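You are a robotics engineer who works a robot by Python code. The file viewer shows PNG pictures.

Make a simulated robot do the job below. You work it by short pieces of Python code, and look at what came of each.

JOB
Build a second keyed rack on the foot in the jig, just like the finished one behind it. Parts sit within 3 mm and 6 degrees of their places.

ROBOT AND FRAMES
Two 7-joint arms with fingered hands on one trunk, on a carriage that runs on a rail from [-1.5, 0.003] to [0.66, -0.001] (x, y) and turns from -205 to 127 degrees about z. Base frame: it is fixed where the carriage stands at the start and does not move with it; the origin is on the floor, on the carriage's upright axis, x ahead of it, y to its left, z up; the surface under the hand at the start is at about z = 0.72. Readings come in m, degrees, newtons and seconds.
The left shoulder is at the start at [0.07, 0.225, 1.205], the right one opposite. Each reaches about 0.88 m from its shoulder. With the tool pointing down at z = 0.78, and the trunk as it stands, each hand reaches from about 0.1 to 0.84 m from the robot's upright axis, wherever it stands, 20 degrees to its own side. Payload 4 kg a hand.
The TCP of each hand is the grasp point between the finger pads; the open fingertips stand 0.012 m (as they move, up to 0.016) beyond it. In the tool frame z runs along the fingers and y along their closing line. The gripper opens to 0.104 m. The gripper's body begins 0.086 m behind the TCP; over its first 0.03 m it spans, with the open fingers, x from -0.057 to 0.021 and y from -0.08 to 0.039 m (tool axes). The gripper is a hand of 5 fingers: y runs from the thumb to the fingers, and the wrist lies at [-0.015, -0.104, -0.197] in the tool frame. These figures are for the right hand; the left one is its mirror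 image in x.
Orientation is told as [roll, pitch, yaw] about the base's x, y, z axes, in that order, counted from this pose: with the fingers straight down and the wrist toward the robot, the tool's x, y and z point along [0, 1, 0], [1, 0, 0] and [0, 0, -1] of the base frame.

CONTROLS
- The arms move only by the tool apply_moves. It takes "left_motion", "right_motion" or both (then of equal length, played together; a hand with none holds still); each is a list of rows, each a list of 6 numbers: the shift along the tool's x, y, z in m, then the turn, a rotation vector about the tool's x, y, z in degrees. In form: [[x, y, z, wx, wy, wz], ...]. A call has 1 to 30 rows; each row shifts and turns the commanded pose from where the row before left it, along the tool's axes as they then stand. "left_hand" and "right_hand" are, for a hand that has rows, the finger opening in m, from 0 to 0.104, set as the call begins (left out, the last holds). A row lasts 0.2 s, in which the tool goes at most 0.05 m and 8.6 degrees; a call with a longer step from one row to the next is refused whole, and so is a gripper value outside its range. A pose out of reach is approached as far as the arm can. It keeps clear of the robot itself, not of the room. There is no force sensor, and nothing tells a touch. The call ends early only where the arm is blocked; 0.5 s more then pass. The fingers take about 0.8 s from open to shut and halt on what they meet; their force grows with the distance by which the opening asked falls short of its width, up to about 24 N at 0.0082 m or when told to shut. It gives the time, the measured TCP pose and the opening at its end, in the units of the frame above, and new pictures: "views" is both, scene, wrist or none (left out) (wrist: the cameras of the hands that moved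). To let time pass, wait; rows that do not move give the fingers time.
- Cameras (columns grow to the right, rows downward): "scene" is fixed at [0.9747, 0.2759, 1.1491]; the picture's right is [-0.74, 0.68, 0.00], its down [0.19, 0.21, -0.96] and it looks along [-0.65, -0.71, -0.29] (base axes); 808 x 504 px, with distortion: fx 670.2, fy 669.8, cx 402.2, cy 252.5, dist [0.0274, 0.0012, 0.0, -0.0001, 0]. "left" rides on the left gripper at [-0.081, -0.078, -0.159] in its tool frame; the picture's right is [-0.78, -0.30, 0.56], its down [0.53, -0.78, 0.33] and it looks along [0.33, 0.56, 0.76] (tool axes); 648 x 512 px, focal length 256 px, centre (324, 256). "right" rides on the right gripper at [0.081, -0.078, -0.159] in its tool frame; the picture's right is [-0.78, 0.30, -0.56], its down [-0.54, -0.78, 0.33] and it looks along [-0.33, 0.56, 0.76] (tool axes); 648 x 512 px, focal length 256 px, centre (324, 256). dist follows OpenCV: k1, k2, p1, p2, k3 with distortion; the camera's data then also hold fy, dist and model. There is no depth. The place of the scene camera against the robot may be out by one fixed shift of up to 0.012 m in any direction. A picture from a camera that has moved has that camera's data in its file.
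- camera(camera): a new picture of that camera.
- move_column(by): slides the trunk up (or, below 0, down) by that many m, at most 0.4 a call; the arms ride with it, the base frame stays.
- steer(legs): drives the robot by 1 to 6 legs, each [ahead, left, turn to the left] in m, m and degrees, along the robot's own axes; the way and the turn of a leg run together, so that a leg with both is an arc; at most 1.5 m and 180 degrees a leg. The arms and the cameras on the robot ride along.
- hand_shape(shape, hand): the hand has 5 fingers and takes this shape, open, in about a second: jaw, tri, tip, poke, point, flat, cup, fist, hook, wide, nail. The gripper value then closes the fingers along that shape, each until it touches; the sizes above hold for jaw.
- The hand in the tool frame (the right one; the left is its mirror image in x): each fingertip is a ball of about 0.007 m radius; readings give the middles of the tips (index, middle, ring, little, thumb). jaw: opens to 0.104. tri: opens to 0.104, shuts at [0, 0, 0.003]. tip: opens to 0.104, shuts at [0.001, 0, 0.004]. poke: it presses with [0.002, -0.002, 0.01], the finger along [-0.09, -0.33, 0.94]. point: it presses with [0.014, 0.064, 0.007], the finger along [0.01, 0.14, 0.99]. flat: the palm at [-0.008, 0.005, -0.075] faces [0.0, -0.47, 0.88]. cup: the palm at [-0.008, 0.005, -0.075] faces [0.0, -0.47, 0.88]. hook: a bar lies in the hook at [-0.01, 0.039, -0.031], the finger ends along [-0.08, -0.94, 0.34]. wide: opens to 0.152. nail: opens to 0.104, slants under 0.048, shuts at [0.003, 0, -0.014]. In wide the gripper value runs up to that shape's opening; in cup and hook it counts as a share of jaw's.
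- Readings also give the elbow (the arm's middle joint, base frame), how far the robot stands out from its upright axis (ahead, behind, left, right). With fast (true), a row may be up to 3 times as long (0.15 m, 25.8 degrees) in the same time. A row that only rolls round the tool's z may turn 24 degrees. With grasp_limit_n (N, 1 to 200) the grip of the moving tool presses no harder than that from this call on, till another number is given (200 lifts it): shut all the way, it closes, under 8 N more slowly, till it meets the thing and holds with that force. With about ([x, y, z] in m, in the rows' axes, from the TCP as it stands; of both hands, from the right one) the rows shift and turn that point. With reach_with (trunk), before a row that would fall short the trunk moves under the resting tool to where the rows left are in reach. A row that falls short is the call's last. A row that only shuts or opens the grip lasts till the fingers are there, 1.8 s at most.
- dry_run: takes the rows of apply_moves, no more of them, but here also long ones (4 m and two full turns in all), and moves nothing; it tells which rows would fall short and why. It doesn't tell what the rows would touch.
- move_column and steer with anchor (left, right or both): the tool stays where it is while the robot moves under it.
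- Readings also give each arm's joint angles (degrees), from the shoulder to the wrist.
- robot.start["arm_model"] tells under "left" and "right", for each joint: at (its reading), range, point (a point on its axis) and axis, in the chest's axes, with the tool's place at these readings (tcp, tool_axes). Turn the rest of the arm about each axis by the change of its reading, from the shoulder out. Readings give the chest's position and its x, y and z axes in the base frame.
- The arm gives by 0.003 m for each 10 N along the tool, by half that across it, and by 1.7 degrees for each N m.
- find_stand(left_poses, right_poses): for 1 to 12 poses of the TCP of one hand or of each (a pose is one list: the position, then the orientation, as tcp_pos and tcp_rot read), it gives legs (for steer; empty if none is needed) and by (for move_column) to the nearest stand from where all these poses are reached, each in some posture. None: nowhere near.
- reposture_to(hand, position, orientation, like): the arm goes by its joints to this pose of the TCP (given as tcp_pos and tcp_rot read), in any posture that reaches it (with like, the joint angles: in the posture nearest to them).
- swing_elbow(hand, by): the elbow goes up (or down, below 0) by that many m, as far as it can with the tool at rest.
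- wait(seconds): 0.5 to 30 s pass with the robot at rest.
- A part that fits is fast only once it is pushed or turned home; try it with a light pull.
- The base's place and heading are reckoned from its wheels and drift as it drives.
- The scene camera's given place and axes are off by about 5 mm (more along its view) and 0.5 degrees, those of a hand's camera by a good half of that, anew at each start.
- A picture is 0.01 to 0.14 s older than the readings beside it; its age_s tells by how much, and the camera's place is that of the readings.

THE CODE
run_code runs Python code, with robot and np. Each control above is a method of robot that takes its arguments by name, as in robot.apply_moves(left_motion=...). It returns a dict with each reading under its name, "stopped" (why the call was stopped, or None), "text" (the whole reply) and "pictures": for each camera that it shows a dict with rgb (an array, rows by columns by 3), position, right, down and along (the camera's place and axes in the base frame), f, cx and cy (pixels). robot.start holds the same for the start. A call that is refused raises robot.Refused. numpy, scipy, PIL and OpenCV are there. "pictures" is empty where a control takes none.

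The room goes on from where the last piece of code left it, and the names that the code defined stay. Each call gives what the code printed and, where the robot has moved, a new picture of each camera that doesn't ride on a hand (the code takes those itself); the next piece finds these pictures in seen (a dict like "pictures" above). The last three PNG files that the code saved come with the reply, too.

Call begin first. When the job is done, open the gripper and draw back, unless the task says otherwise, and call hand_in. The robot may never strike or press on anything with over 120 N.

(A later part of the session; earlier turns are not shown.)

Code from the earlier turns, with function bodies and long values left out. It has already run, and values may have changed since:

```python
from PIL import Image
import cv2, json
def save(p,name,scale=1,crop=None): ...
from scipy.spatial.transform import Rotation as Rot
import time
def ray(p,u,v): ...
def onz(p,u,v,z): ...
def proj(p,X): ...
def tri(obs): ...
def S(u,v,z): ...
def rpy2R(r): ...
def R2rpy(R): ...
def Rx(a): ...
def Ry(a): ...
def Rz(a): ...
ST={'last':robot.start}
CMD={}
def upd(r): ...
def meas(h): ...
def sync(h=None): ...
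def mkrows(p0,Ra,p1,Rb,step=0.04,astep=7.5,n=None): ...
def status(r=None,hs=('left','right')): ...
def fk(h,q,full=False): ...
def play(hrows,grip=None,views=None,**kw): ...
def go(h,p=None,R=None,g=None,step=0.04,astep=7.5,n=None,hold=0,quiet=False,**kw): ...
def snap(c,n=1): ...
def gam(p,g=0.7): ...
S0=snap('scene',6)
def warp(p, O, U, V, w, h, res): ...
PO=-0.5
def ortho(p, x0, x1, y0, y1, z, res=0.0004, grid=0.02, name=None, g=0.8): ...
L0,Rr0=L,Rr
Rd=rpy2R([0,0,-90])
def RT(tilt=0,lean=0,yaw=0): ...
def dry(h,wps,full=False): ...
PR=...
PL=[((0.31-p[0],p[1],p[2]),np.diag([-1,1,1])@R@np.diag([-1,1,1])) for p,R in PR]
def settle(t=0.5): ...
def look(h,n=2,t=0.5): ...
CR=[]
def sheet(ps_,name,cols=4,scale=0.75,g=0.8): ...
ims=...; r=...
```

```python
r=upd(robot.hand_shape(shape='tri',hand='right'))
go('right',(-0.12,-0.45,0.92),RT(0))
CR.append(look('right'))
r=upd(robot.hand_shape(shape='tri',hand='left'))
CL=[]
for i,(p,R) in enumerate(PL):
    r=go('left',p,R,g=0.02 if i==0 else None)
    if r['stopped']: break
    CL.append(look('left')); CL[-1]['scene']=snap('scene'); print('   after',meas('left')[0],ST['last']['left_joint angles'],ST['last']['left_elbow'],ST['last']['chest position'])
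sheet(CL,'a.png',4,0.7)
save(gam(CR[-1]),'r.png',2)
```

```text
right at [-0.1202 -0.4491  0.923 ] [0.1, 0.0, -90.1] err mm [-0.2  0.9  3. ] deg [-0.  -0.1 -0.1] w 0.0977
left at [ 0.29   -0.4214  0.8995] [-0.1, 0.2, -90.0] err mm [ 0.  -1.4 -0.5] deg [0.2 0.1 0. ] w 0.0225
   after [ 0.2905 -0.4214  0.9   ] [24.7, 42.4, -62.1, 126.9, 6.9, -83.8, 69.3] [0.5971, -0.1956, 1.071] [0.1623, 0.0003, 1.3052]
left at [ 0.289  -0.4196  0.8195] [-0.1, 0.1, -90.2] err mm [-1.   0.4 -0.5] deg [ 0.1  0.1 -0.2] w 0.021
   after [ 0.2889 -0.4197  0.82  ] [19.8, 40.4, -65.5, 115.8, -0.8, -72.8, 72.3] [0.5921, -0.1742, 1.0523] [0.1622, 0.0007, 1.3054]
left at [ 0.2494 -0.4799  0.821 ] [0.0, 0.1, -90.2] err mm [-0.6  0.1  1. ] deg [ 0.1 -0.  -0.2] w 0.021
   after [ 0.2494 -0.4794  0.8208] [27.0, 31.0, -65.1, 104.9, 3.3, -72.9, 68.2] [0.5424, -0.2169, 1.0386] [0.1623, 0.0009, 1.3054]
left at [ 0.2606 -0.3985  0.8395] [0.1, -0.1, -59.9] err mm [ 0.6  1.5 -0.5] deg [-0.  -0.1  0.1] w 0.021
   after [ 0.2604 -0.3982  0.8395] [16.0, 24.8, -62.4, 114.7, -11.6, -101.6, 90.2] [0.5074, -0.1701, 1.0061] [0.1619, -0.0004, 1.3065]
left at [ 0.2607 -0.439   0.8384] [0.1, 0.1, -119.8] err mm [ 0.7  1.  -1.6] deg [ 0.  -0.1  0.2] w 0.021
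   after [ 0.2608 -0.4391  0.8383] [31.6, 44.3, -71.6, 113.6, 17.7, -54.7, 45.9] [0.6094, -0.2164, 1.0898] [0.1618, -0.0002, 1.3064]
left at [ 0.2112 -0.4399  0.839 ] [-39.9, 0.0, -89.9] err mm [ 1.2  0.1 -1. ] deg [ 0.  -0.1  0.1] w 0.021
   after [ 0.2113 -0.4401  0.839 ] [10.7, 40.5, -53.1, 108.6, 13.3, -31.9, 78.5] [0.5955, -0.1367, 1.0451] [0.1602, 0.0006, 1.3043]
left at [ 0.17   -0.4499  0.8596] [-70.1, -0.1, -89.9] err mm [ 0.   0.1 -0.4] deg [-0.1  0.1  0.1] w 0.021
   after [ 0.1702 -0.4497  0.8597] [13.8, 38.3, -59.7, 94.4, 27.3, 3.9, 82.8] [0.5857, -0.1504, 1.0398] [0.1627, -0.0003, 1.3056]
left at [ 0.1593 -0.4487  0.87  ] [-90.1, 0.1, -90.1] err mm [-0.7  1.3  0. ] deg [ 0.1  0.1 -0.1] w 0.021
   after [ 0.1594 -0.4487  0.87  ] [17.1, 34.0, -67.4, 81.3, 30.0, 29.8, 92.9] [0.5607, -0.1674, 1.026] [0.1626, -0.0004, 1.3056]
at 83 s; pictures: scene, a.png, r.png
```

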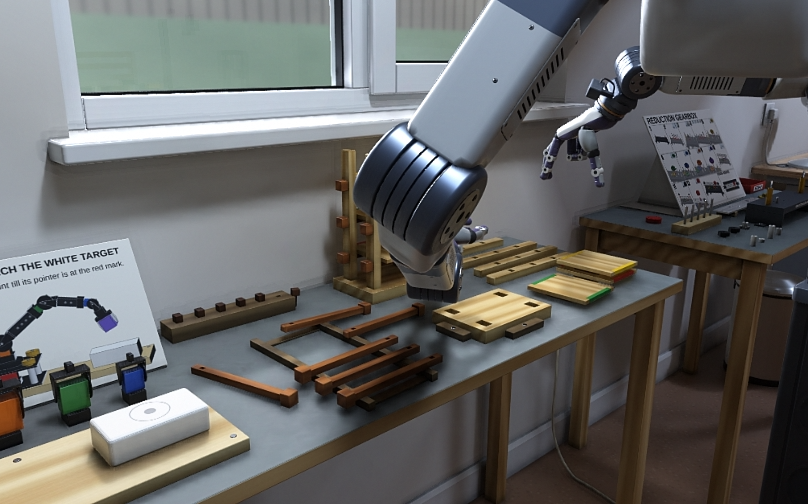

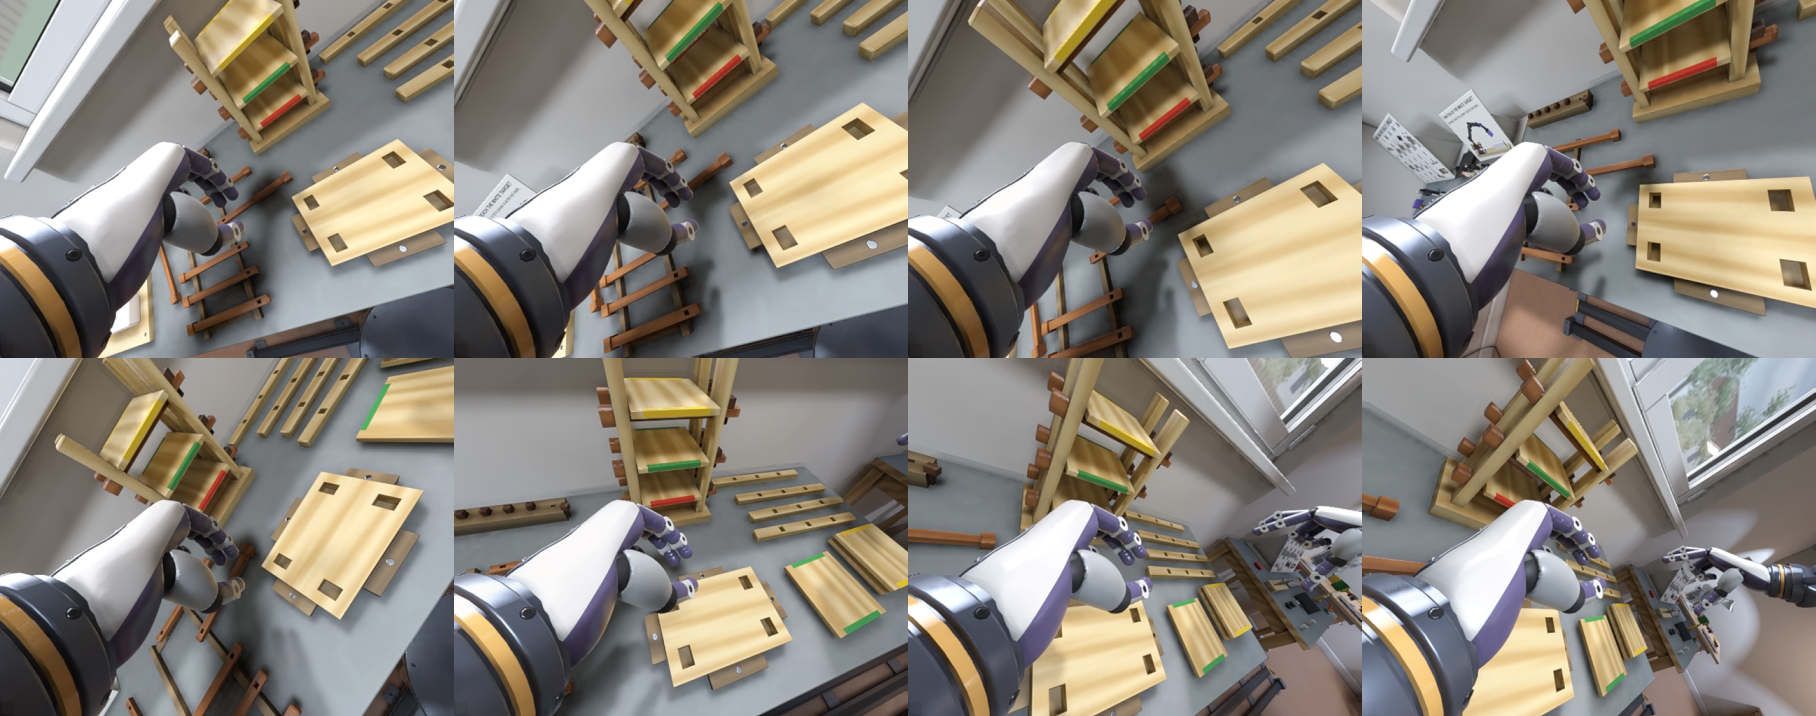

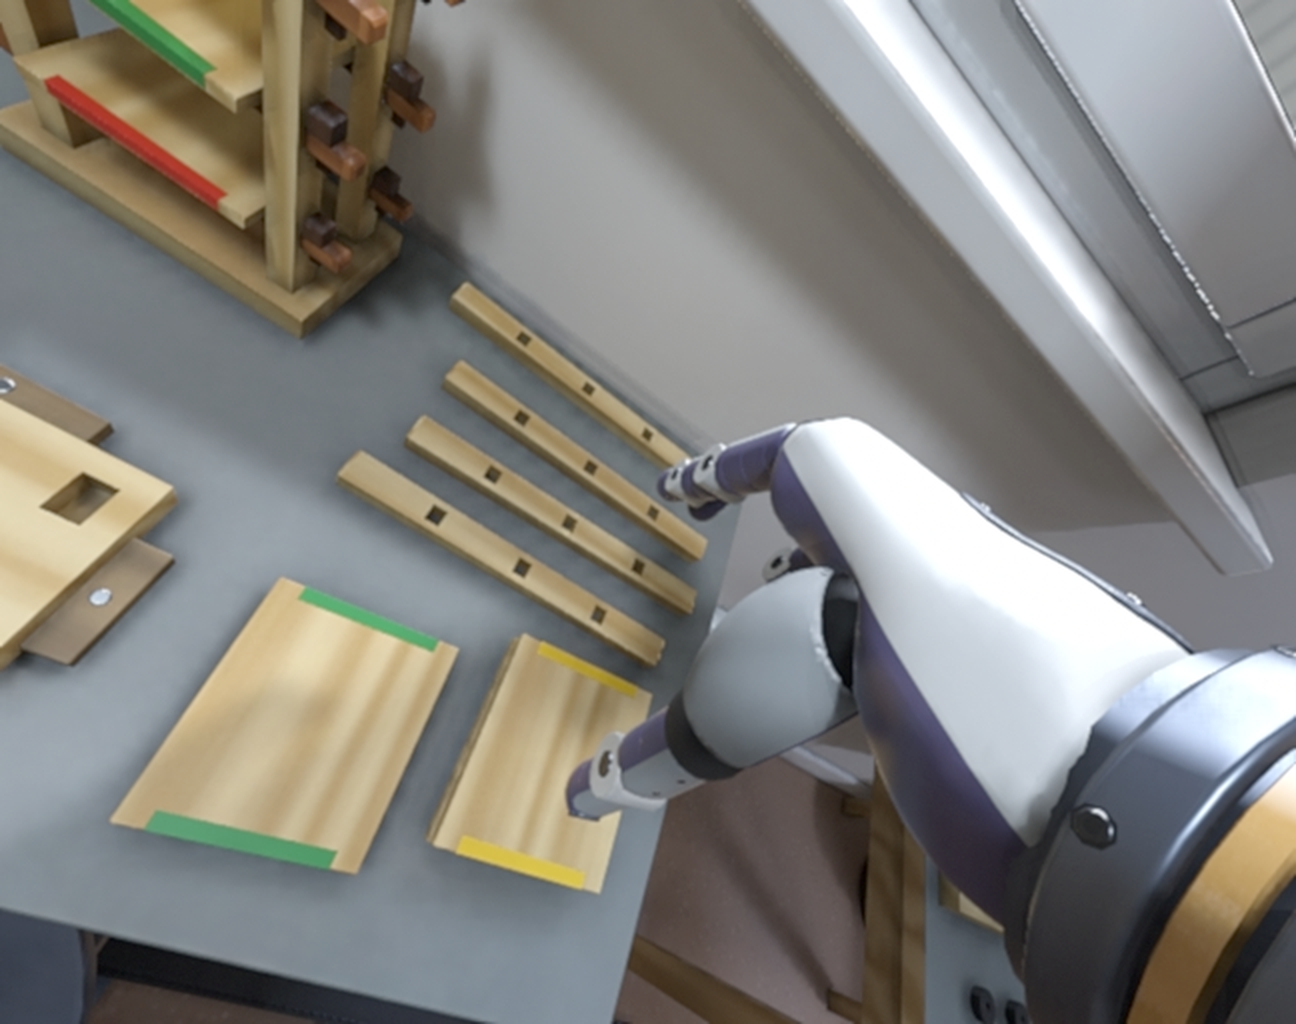

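```python
go('left',(0.42,-0.42,0.92),RT(0))
from scipy.optimize import least_squares
from scipy.ndimage import map_coordinates
def camR(p): return np.array([p['right'],p['down'],p['along']]).T
def setcam(p,pos,Rc):
    q=dict(p); q['position']=pos; q['right'],q['down'],q['along']=Rc[:,0],Rc[:,1],Rc[:,2]; return q
def orth(M):
    u,s,vt=np.linalg.svd(M); return u@vt
def corr(p,d):
    Rc=orth(camR(p)); return setcam(p,np.array(p['position'])+Rc@np.array(d[:3]),Rc@Rot.from_rotvec(d[3:6]).as_matrix())
for p in CR[:3]+CL[:3]:
    print(p['R'].T@(p['position']-p['tcp']), (p['R'].T@camR(p)).T.ravel())
def samp(img,uv):
    return np.stack([map_coordinates(img[:,:,c],[uv[...,1]+PO,uv[...,0]+PO],order=1,mode='nearest') for c in range(img.shape[2])],-1)
def fimg(p):
    if 'f32' not in p: p['f32']=cv2.GaussianBlur(p['rgb'].astype(np.float32),(0,0),0.6)
    return p['f32']
def edgepts(p,A,B,search=3,test=None,spacing=2.5,margin=2.0,ming=6,w=None):
    # returns image points on the edge A-B; test(cl,cr): colours at left (-n) and right (+n) side
    A=np.array(A,float);B=np.array(B,float)
    if min((A-p['position'])@p['along'],(B-p['position'])@p['along'])<0.02: return np.zeros((0,2))
    a,b=proj(p,[A,B]); Lp=np.linalg.norm(b-a)
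    if Lp<2*margin+0.5: return np.zeros((0,2))
    t=(b-a)/Lp; nrm=np.array([-t[1],t[0]])
    k=max(1,int((Lp-2*margin)/spacing)+1); s=np.linspace(margin,Lp-margin,k) if k>1 else np.array([Lp/2])
    c=a+s[:,None]*t; H,W=p['rgb'].shape[:2]
    c=c[(c[:,0]>search+3)&(c[:,0]<W-search-3)&(c[:,1]>search+3)&(c[:,1]<H-search-3)]
    if len(c)==0: return np.zeros((0,2))
    o=np.arange(-search-2,search+2.01,0.25); img=fimg(p)
    pr_=sum(samp(img,c[:,None,:]+o[None,:,None]*nrm+dt*t) for dt in(-0.8,0,0.8))/3
    d=pr_[:,4:]-pr_[:,:-4]; oo=(o[4:]+o[:-4])/2
    g=np.linalg.norm(d,axis=2)/1.732 if w is None else d@np.array(w)
    out=[]
    for i in range(len(c)):
        gi=g[i]; cand=[j for j in range(6,len(gi)-6) if gi[j]>=gi[j-1] and gi[j]>gi[j+1] and gi[j]>ming]
        if test: cand=[j for j in cand if test(pr_[i,max(0,j+2-7)],pr_[i,min(len(o)-1,j+2+7)])]
        if not cand: continue
        j=max(cand,key=lambda j:gi[j]*np.exp(-0.5*(oo[j]/search)**2))
        ww=np.clip(gi[j-4:j+5]-0.5*gi[j],0,None); x=(ww*oo[j-4:j+5]).sum()/ww.sum()
        out.append(c[i]+x*nrm)
    return np.array(out).reshape(-1,2)
def linres(p,A,B,pts):
    a,b=proj(p,[A,B]); t=(b-a)/np.linalg.norm(b-a); return (pts-a)@np.array([-t[1],t[0]])
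def draw(p,edges,crop=None,scale=4,pts=None,g=0.8,col=(255,0,0),pad=12):
    if crop is None:
        uv=proj(p,np.array([e[:2] for e in edges],float).reshape(-1,3)); H,W=p['rgb'].shape[:2]
        crop=(int(max(0,uv[:,0].min()-pad)),int(max(0,uv[:,1].min()-pad)),int(min(W,uv[:,0].max()+pad)),int(min(H,uv[:,1].max()+pad)))
    im=gam(p,g)['rgb'][crop[1]:crop[3],crop[0]:crop[2]]
    im=cv2.resize(im,None,fx=scale,fy=scale,interpolation=cv2.INTER_CUBIC).copy()
    f=lambda uv:tuple(int(round(v)) for v in ((uv-crop[:2])*scale-0.5)*16)
    for e in edges:
        a,b=proj(p,[e[0],e[1]]); cv2.line(im,f(a),f(b),col,1,cv2.LINE_AA,4)
    if pts is not None:
        for q in pts: cv2.circle(im,f(q),16,(0,0,255),-1,cv2.LINE_AA,4)
    return im
def rect(cx,cy,z,w,h,yaw=0):
    c=[np.array([cx,cy,z])+Rz(yaw)@np.array([sx*w/2,sy*h/2,0]) for sx,sy in[(1,1),(-1,1),(-1,-1),(1,-1)]]
    return [(c[i],c[(i+1)%4]) for i in range(4)]
def footedges(f):
    cx,cy,z,yaw,W,H,sx,sy,mw,mh=f
    E=rect(cx,cy,z,W,H,yaw)
    for a in(1,-1):
        for b in(1,-1):
            c=np.array([cx,cy,z])+Rz(yaw)@np.array([a*sx/2,b*sy/2,0]); E+=[(q,p_) for p_,q in rect(c[0],c[1],z,mw,mh,yaw)]
    return E
F0=np.array([0.156,-0.400,0.738,0.3,0.173,0.117,0.126,0.069,0.016,0.022])
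sheet([draw(p,footedges(F0),scale=2) for p in CR[:6]+CL[:6]],'a.png',4,0.8)
```

```text
left at [ 0.4189 -0.4189  0.9202] [0.1, -0.3, -89.9] err mm [-1.1  1.1  0.2] deg [-0.3 -0.1  0.1] w 0.021
[ 0.08   -0.0775 -0.157 ] [-0.7777  0.2943 -0.5554 -0.5324 -0.7781  0.3331 -0.3341  0.5548  0.762 ]
[ 0.0807 -0.0792 -0.1593] [-0.777   0.295  -0.5562 -0.5334 -0.7776  0.3328 -0.3343  0.5552  0.7614]
[ 0.0811 -0.078  -0.1594] [-0.7771  0.296  -0.5555 -0.5341 -0.7772  0.333  -0.333   0.5553  0.7621]
[-0.0818 -0.0789 -0.1571] [-0.7759 -0.2958  0.5573  0.5348 -0.777   0.3321  0.3348  0.5556  0.7611]
[-0.08   -0.0792 -0.1585] [-0.7762 -0.2947  0.5574  0.5341 -0.7772  0.3328  0.3352  0.556   0.7606]
[-0.0806 -0.0775 -0.1595] [-0.7767 -0.297   0.5556  0.5346 -0.7774  0.3317  0.3334  0.5545  0.7624]
at 88 s; pictures: scene, a.png
```

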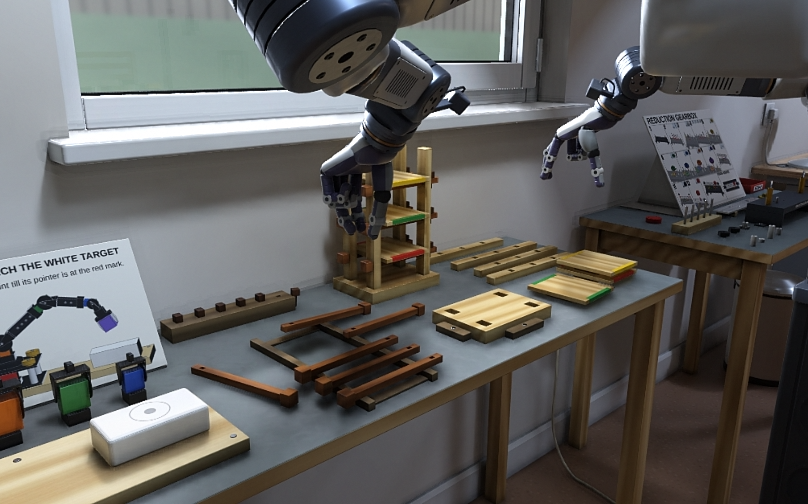

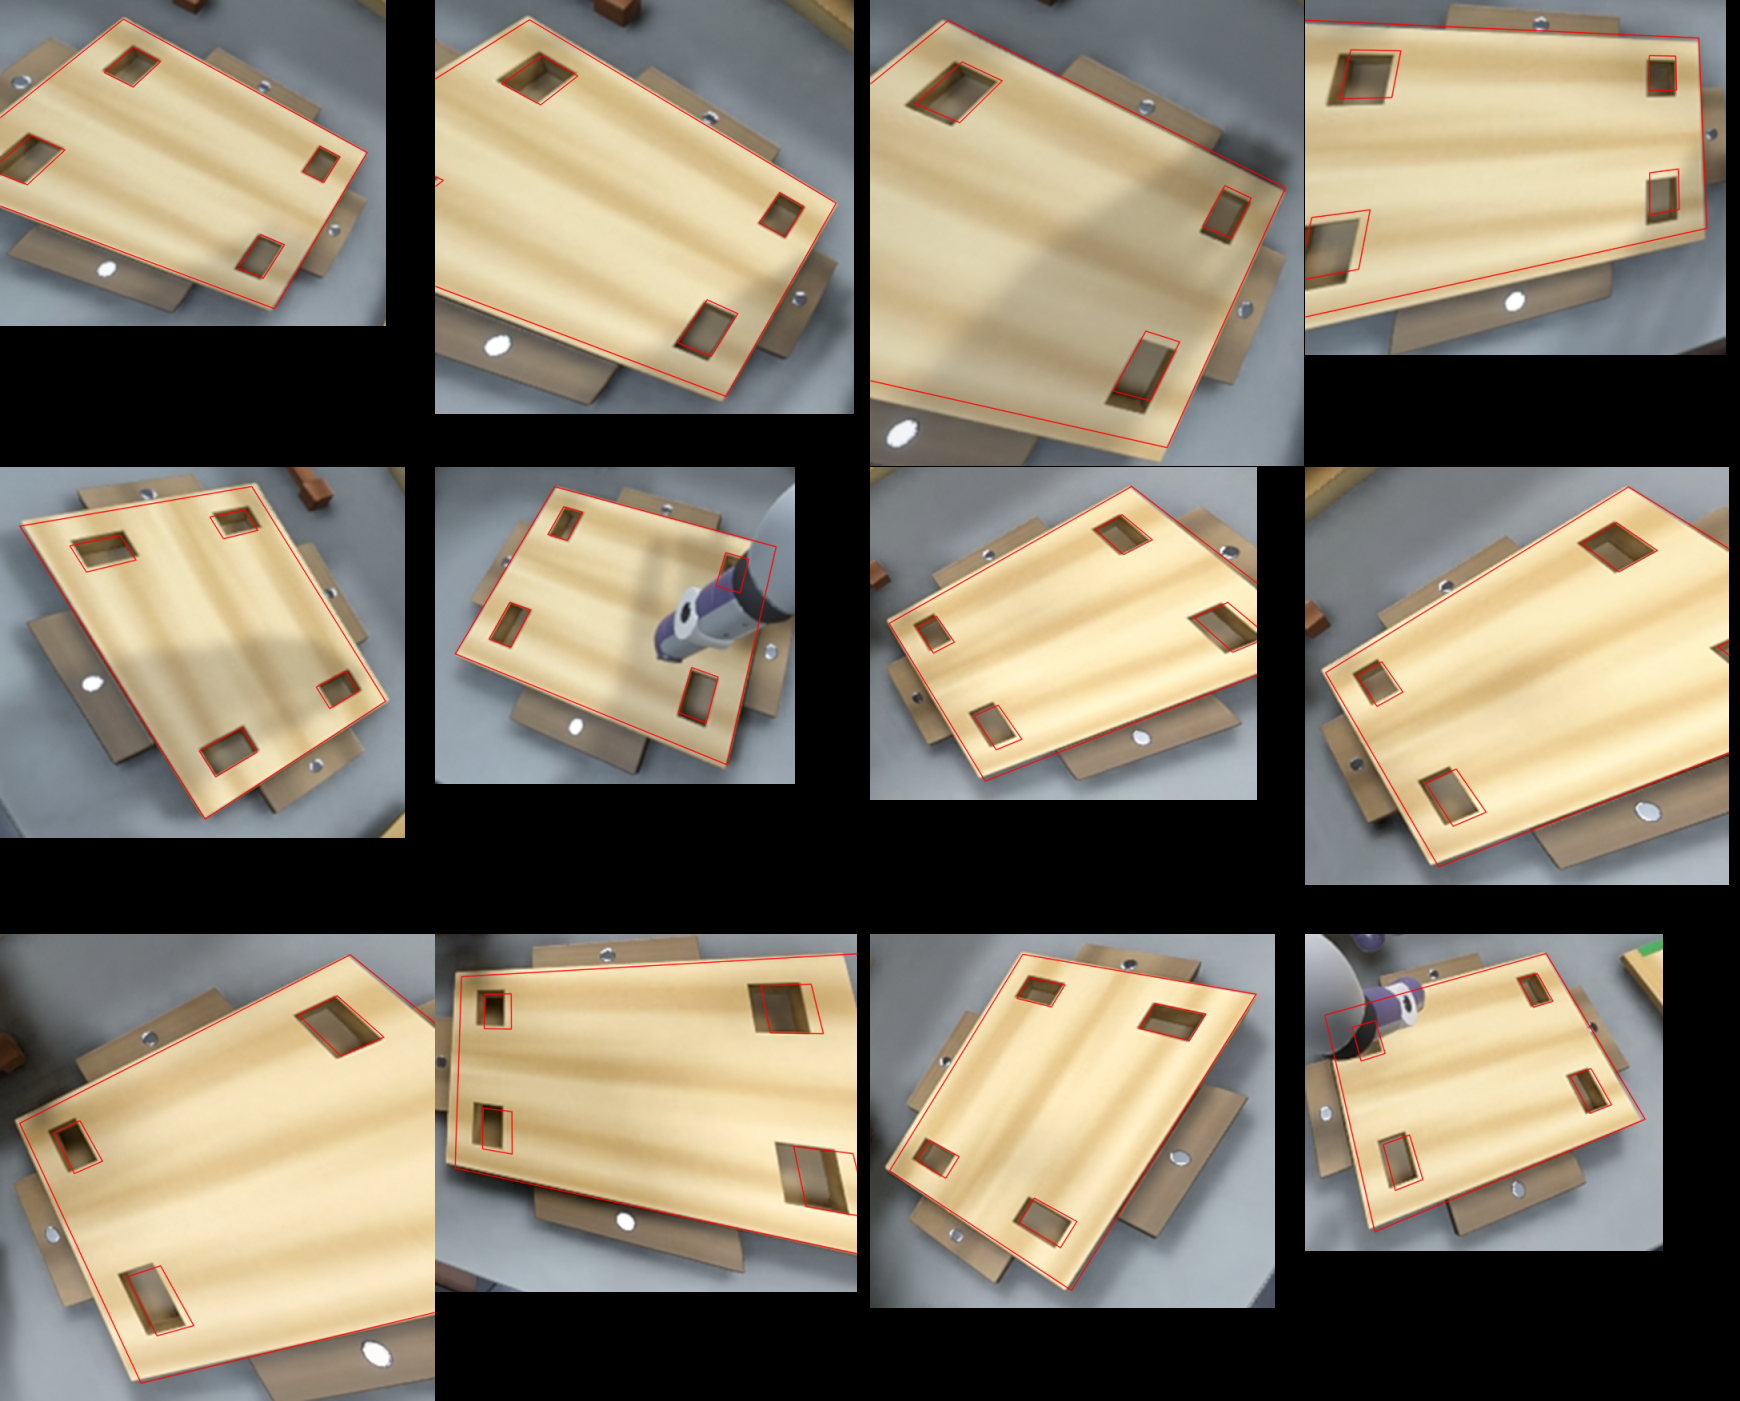

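```python
def wood(c): return c[0]>120 and c[0]>c[2]+25 and c[1]>c[2]+15
def ftest(cl,cr): return wood(cl) and cl.sum()>cr.sum()+60 and not (cr[2]>cr[0]+25)
# which side is the top face: decide by geometry
def side_test(p,A,B,inner,test):
    a,b,c=proj(p,[A,B,inner]); t=b-a; s=np.dot(c-a,[-t[1],t[0]])
    return (lambda l,r:test(r,l)) if s>0 else test
def footobs(p,f,search):
    E=footedges(f); out=[]
    for k,(A,B) in enumerate(E):
        inner=(A+B)/2+np.cross([0,0,1],(B-A)/np.linalg.norm(B-A))*0.002
        pts=edgepts(p,A,B,search,side_test(p,A,B,inner,ftest))
        if len(pts): out.append((k,pts))
    return out
def fitpose(p,f,d0=None,searches=(8,4,2,2),prior=(0.005,0.01)):
    d=np.zeros(6) if d0 is None else d0.copy(); E=footedges(f)
    for s in searches:
        obs=footobs(corr(p,d),f,s)
        def res(x):
            q=corr(p,x); return np.concatenate([linres(q,*E[k],pts) for k,pts in obs]+[x[:3]/prior[0]*0.3,x[3:]/prior[1]*0.3])
        o=least_squares(res,d,loss='soft_l1' if s>3 else 'cauchy',f_scale=0.4,x_scale=0.001); d=o.x
    return d,obs,np.median(np.abs(o.fun))
PICS=CR[:8]+CL[:8]+[L0,Rr0]
D=[];OBS=[]
for p in PICS:
    d,obs,m=fitpose(p,F0); D.append(d);OBS.append(obs); print(p['hand'],np.round(d[:3]*1000,1),np.round(np.degrees(d[3:]),2),sum(len(o[1]) for o in obs),round(m,2))
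sheet([draw(corr(p,d),footedges(F0),scale=2,pts=np.vstack([o[1] for o in obs])) for p,d,obs in zip(PICS,D,OBS)][:16],'a.png',4,0.8)
```

```text
right [ 7.  -4.4  9.1] [-0.65 -1.74 -0.57] 335 0.19
right [ 4.1 -4.2  8.8] [-0.72 -1.65 -0.61] 354 0.2
right [-0.8  5.2  3.8] [ 1.37 -0.01  0.26] 386 0.2
right [-2.8 -9.8  7.7] [-1.15 -0.11 -1.35] 384 0.18
right [1.5 3.9 6.5] [ 0.42 -1.11  0.1 ] 383 0.16
right [6.2 0.9 3.1] [ 0.12 -1.27  0.32] 294 0.13
right [ 5.  -1.4  1.6] [-0.17 -0.95  0.23] 197 0.13
right [ 4.1 -2.4 -3.5] [ 0.32 -0.91  0.13] 125 0.12
left [-4.6 -5.5  4. ] [-1.57  1.28 -0.35] 341 0.16
left [-1.2 -5.1  3.4] [-1.61  1.11 -0.23] 361 0.16
left [2.  3.9 0.5] [ 0.23 -0.06 -1.02] 388 0.22
left [ 4.6 -4.3  0.4] [-1.43  0.04  0.05] 403 0.17
left [-0.3  1.3  3.9] [-0.41  0.75 -0.97] 384 0.15
left [-2.6  1.5  2.7] [-0.31  0.53 -1.18] 284 0.11
left [-2.1  2.8  1.7] [ 0.09  0.24 -0.85] 234 0.1
left [-3.6  1.9  3.5] [-0.25  0.4  -0.84] 149 0.09
left [-5.5  5.2  6.7] [-0.37  0.83 -0.96] 180 0.08
right [-0.7  0.5  4.8] [ 0.45 -0.07 -0.35] 137 0.06
at 88 s; pictures: a.png
```

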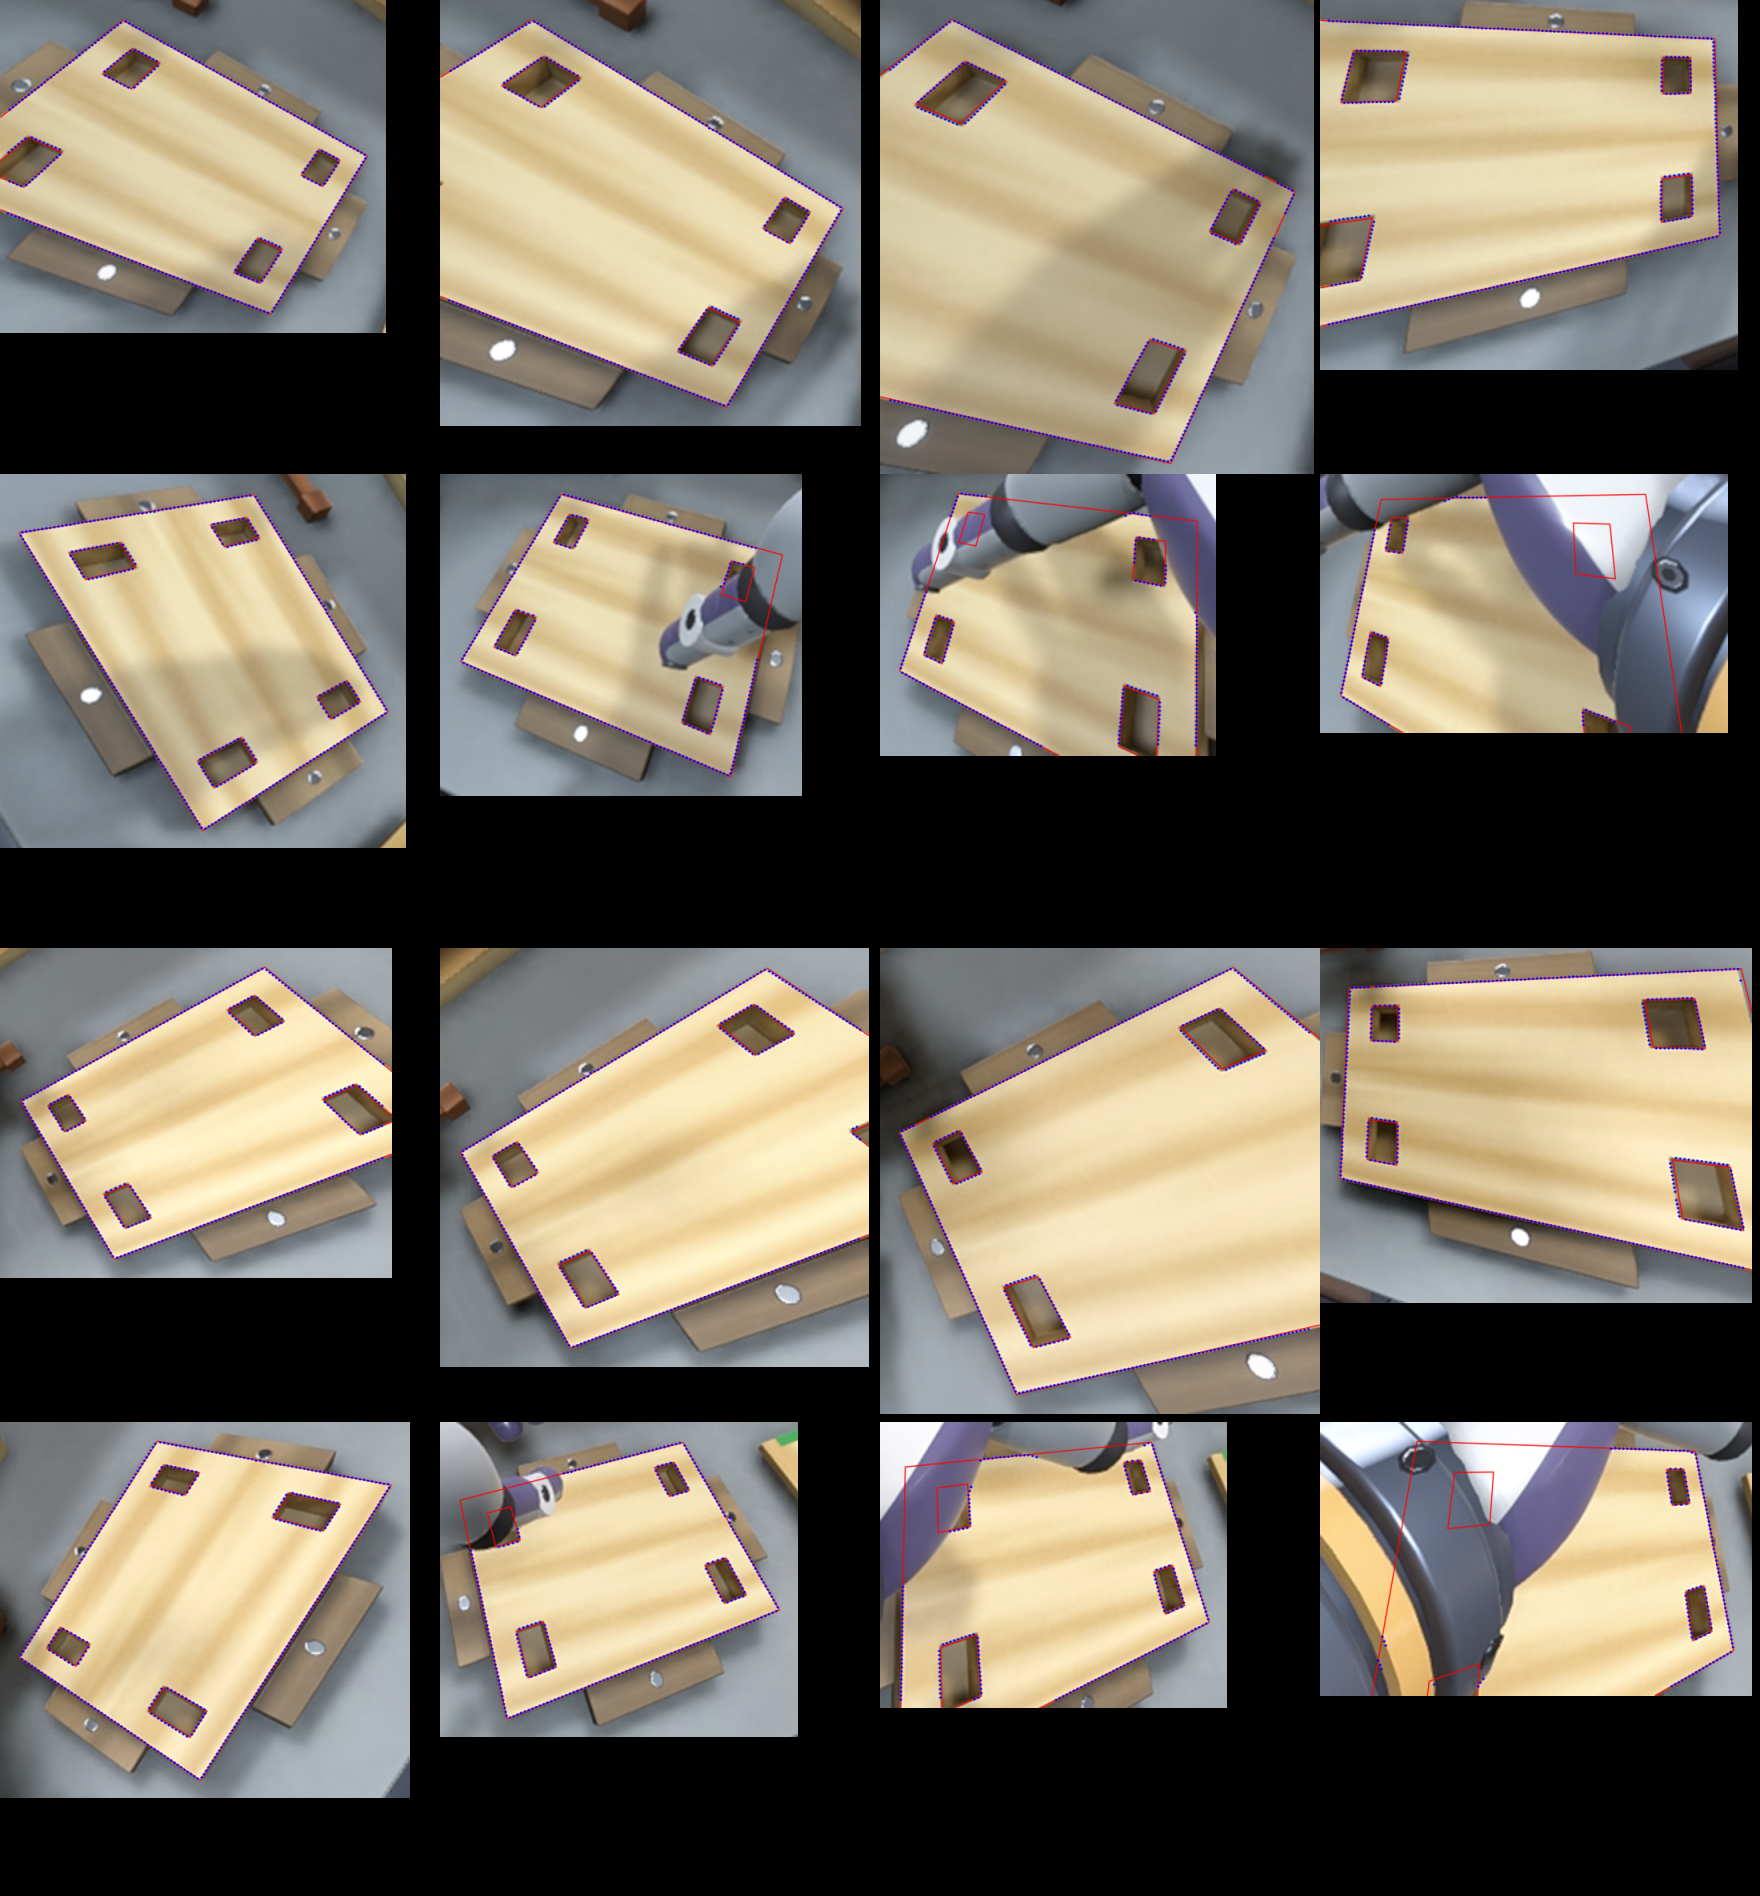

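```python
HE0={'right':(np.array([0.081,-0.078,-0.159]),orth(np.mean([p['R'].T@camR(p) for p in CR],0))),'left':(np.array([-0.081,-0.078,-0.159]),orth(np.mean([p['R'].T@camR(p) for p in CL],0)))}
print(np.mean([p['R'].T@(p['position']-p['tcp']) for p in CR],0),np.std([p['R'].T@(p['position']-p['tcp']) for p in CR],0))
def viatcp(p):
    o,Rc=HE0[p['hand']]; return setcam(p,p['tcp']+p['R']@o,p['R']@Rc)
def joint(mode,sp=0.0007,sr=0.0015,free=True,extra=False):
    base=[p if mode=='cam' else viatcp(p) for p in PICS]; n=len(PICS)
    def res(x,parts=False):
        f=F0+x[:10]*[1,1,1,100,1,1,1,1,1,1]; E=footedges(f); out=[]
        for i,p in enumerate(base):
            he=x[10:16] if p['hand']=='right' else x[16:22]
            dd=x[24+6*i:30+6*i] if free else np.zeros(6)
            q=corr(corr(p,he),dd)
            if extra: q['f']=p['f']*(1+x[22]); q['dist']=[x[23],0,0,0,0]
            out+=[linres(q,*E[k],pts[::2])*(0.35 if k<4 else 1) for k,pts in OBS[i]]
        r=np.concatenate(out); r=np.sign(r)*np.sqrt(2*0.09*np.log1p(r*r/0.18))/0.3
        if parts: return r
        pri=[x[10:13]/0.003,x[13:16]/0.006,x[16:19]/0.003,x[19:22]/0.006,x[22:24]/0.05]
        if free: pri.append((x[24:].reshape(-1,6)/[sp,sp,sp,sr,sr,sr]).ravel())
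        return np.concatenate([r]+pri)
    x0=np.zeros(24+(6*n if free else 0))
    o=least_squares(res,x0,x_scale=0.001,max_nfev=25); x=o.x
    print(mode,'cost',o.cost,'foot',F0+x[:10]*[1,1,1,100,1,1,1,1,1,1],'rms',np.std(res(x,True))*0.3,'extra',x[22:24])
    print(' R',x[10:13]*1000,np.degrees(x[13:16]));print(' L',x[16:19]*1000,np.degrees(x[19:22]))
    if free:
        dd=x[24:].reshape(-1,6); print(' dev rms',np.std(dd[:,:3],0)*1000,np.degrees(np.std(dd[:,3:],0)))
    return x
t=time.time()
xa=joint('cam',free=False); xb=joint('tcp',free=False); print(time.time()-t)
xc=joint('cam'); print(time.time()-t)
for p,d in zip(PICS,xc[24:].reshape(-1,6)): print(p['hand'],np.round(camR(p)@d[:3]*1000,1),np.round(np.degrees(camR(p)@d[3:]),2))
```

```text
[ 0.0806 -0.0785 -0.1586] [0.0005 0.0008 0.0012]
cam cost 1073.2816529538504 foot [ 0.1595 -0.3997  0.7418 -0.2388  0.17    0.116   0.1237  0.0679  0.0164  0.0225] rms 0.2656620718790684 extra [0. 0.]
 R [-3.4858 -2.6701  3.6045] [-0.1455 -0.2227  0.1056]
 L [1.2184 0.54   0.7193] [-0.2906 -0.167  -0.0455]
tcp cost 1584.1409529583489 foot [ 0.1591 -0.4008  0.7424 -0.3096  0.1693  0.1155  0.1233  0.0677  0.0164  0.0223] rms 0.3228452118740903 extra [0. 0.]
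 R [-3.8209 -1.5887  4.5122] [ 0.0513 -0.0696  0.1385]
 L [0.1092 0.3623 2.236 ] [-0.317   0.0954 -0.2925]
18.327960968017578
cam cost 146.134176220669 foot [ 0.1595 -0.3994  0.7425 -0.187   0.1698  0.1159  0.1238  0.0678  0.0165  0.0224] rms 0.09201407645076078 extra [ 0. -0.]
 R [-3.6862 -1.8425  2.7619] [ 0.0094 -0.162   0.1125]
 L [0.1758 0.7731 0.8993] [-0.3458  0.0349 -0.2002]
 dev rms [0.3797 0.4192 0.5563] [0.0235 0.036  0.0223]
51.350488901138306
right [-0.2  0.6  0.7] [0.03 0.01 0.05]
right [ 0.6 -0.3 -0.2] [-0.01  0.    0.  ]
right [-0.5 -0.3  0. ] [-0.01  0.03 -0.05]
right [-0.6 -0.3 -0.1] [ 0.01  0.07 -0.02]
right [ 0.6 -0.3 -0.6] [ 0.02 -0.03  0.  ]
right [0.  0.6 0.5] [ 0.04 -0.04  0.02]
right [ 0.9  0.6 -1.1] [ 0.02 -0.   -0.02]
right [-1.  -0.1  0.5] [-0.01 -0.03 -0.02]
left [0.4 0.3 1.1] [0.03 0.   0.02]
left [-0.2 -0.2  0.1] [-0.02  0.01 -0.03]
left [ 0.4  0.2 -0.3] [ 0.03 -0.03  0.02]
left [-0.9  0.   0.3] [ 0.02  0.03 -0.01]
left [ 0.   0.  -0.9] [ 0.04 -0.    0.01]
left [ 0.2 -0.2  0.5] [-0.02  0.02  0.04]
left [-0.  -0.1  0.1] [-0.01 -0.01  0.01]
left [-0.3 -0.1  0.1] [-0.    0.04 -0.01]
left [ 0.4 -0.3 -0.4] [-0.04 -0.08  0.  ]
right [ 0.2 -0.1 -0.1] [-0.01 -0.02  0.04]
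at 88 s; pictures: none, as the robot has not moved
```

```python
HE={'right':xc[10:16].copy(),'left':xc[16:22].copy()}
F=F0+xc[:10]*[1,1,1,100,1,1,1,1,1,1]
def cal(p):
    if p.get('cal'): return p
    if 'hand' not in p: q=corr(p,HE['scene'])
    else:
        a=viatcp(p); q=setcam(p,0.55*np.array(p['position'])+0.45*a['position'],orth(0.7*camR(p)+0.3*camR(a))); q=corr(q,HE[p['hand']])
    q['cal']=True; return q
d,obs,m=fitpose(S0,F,searches=(6,3,2,2),prior=(0.008,0.009)); print(d[:3]*1000,np.degrees(d[3:]),m); HE['scene']=d
PC=[]
for i,(p,d) in enumerate(zip(PICS,xc[24:].reshape(-1,6))):
    q=corr(corr(p,HE[p['hand']]),d); q['cal']=True; PC.append(q)
def zoom(p,X,half=30,scale=8,edges=(),g=0.7,**kw):
    u,v=proj(p,X)[0]; H,W=p['rgb'].shape[:2]
    hx,hy=(half,half) if np.isscalar(half) else half
    x0=int(np.clip(u-hx,0,W-2*hx));y0=int(np.clip(v-hy,0,H-2*hy))
    return draw(p,list(edges),(x0,y0,x0+2*hx,y0+2*hy),scale,g=g,**kw)
def mort(a,b): return np.array([F[0],F[1],F[2]])+Rz(F[3])@np.array([a*F[6]/2,b*F[7]/2,0])
sheet([zoom(PC[3],mort(1,-1)),zoom(PC[2],mort(-1,1)),zoom(PC[11],mort(-1,1)),zoom(PC[10],mort(-1,-1)),zoom(PC[10],mort(1,1)),zoom(PC[7],mort(1,1))],'a.png',3,1)
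sheet([zoom(PC[5],(0.18,-0.62,0.86),(100,120),4),zoom(PC[13],(0.18,-0.62,0.86),(100,120),4)],'b.png',2,1)
sheet([zoom(PC[6],(0.12,-0.62,0.86),(100,120),4),zoom(PC[14],(0.22,-0.62,0.86),(100,120),4)],'c.png',2,1)
```

```text
[-12.1279   4.1426   4.8615] [ 0.3662  0.2699 -0.2417] 0.06363407617408864
at 88 s; pictures: a.png, b.png, c.png
```

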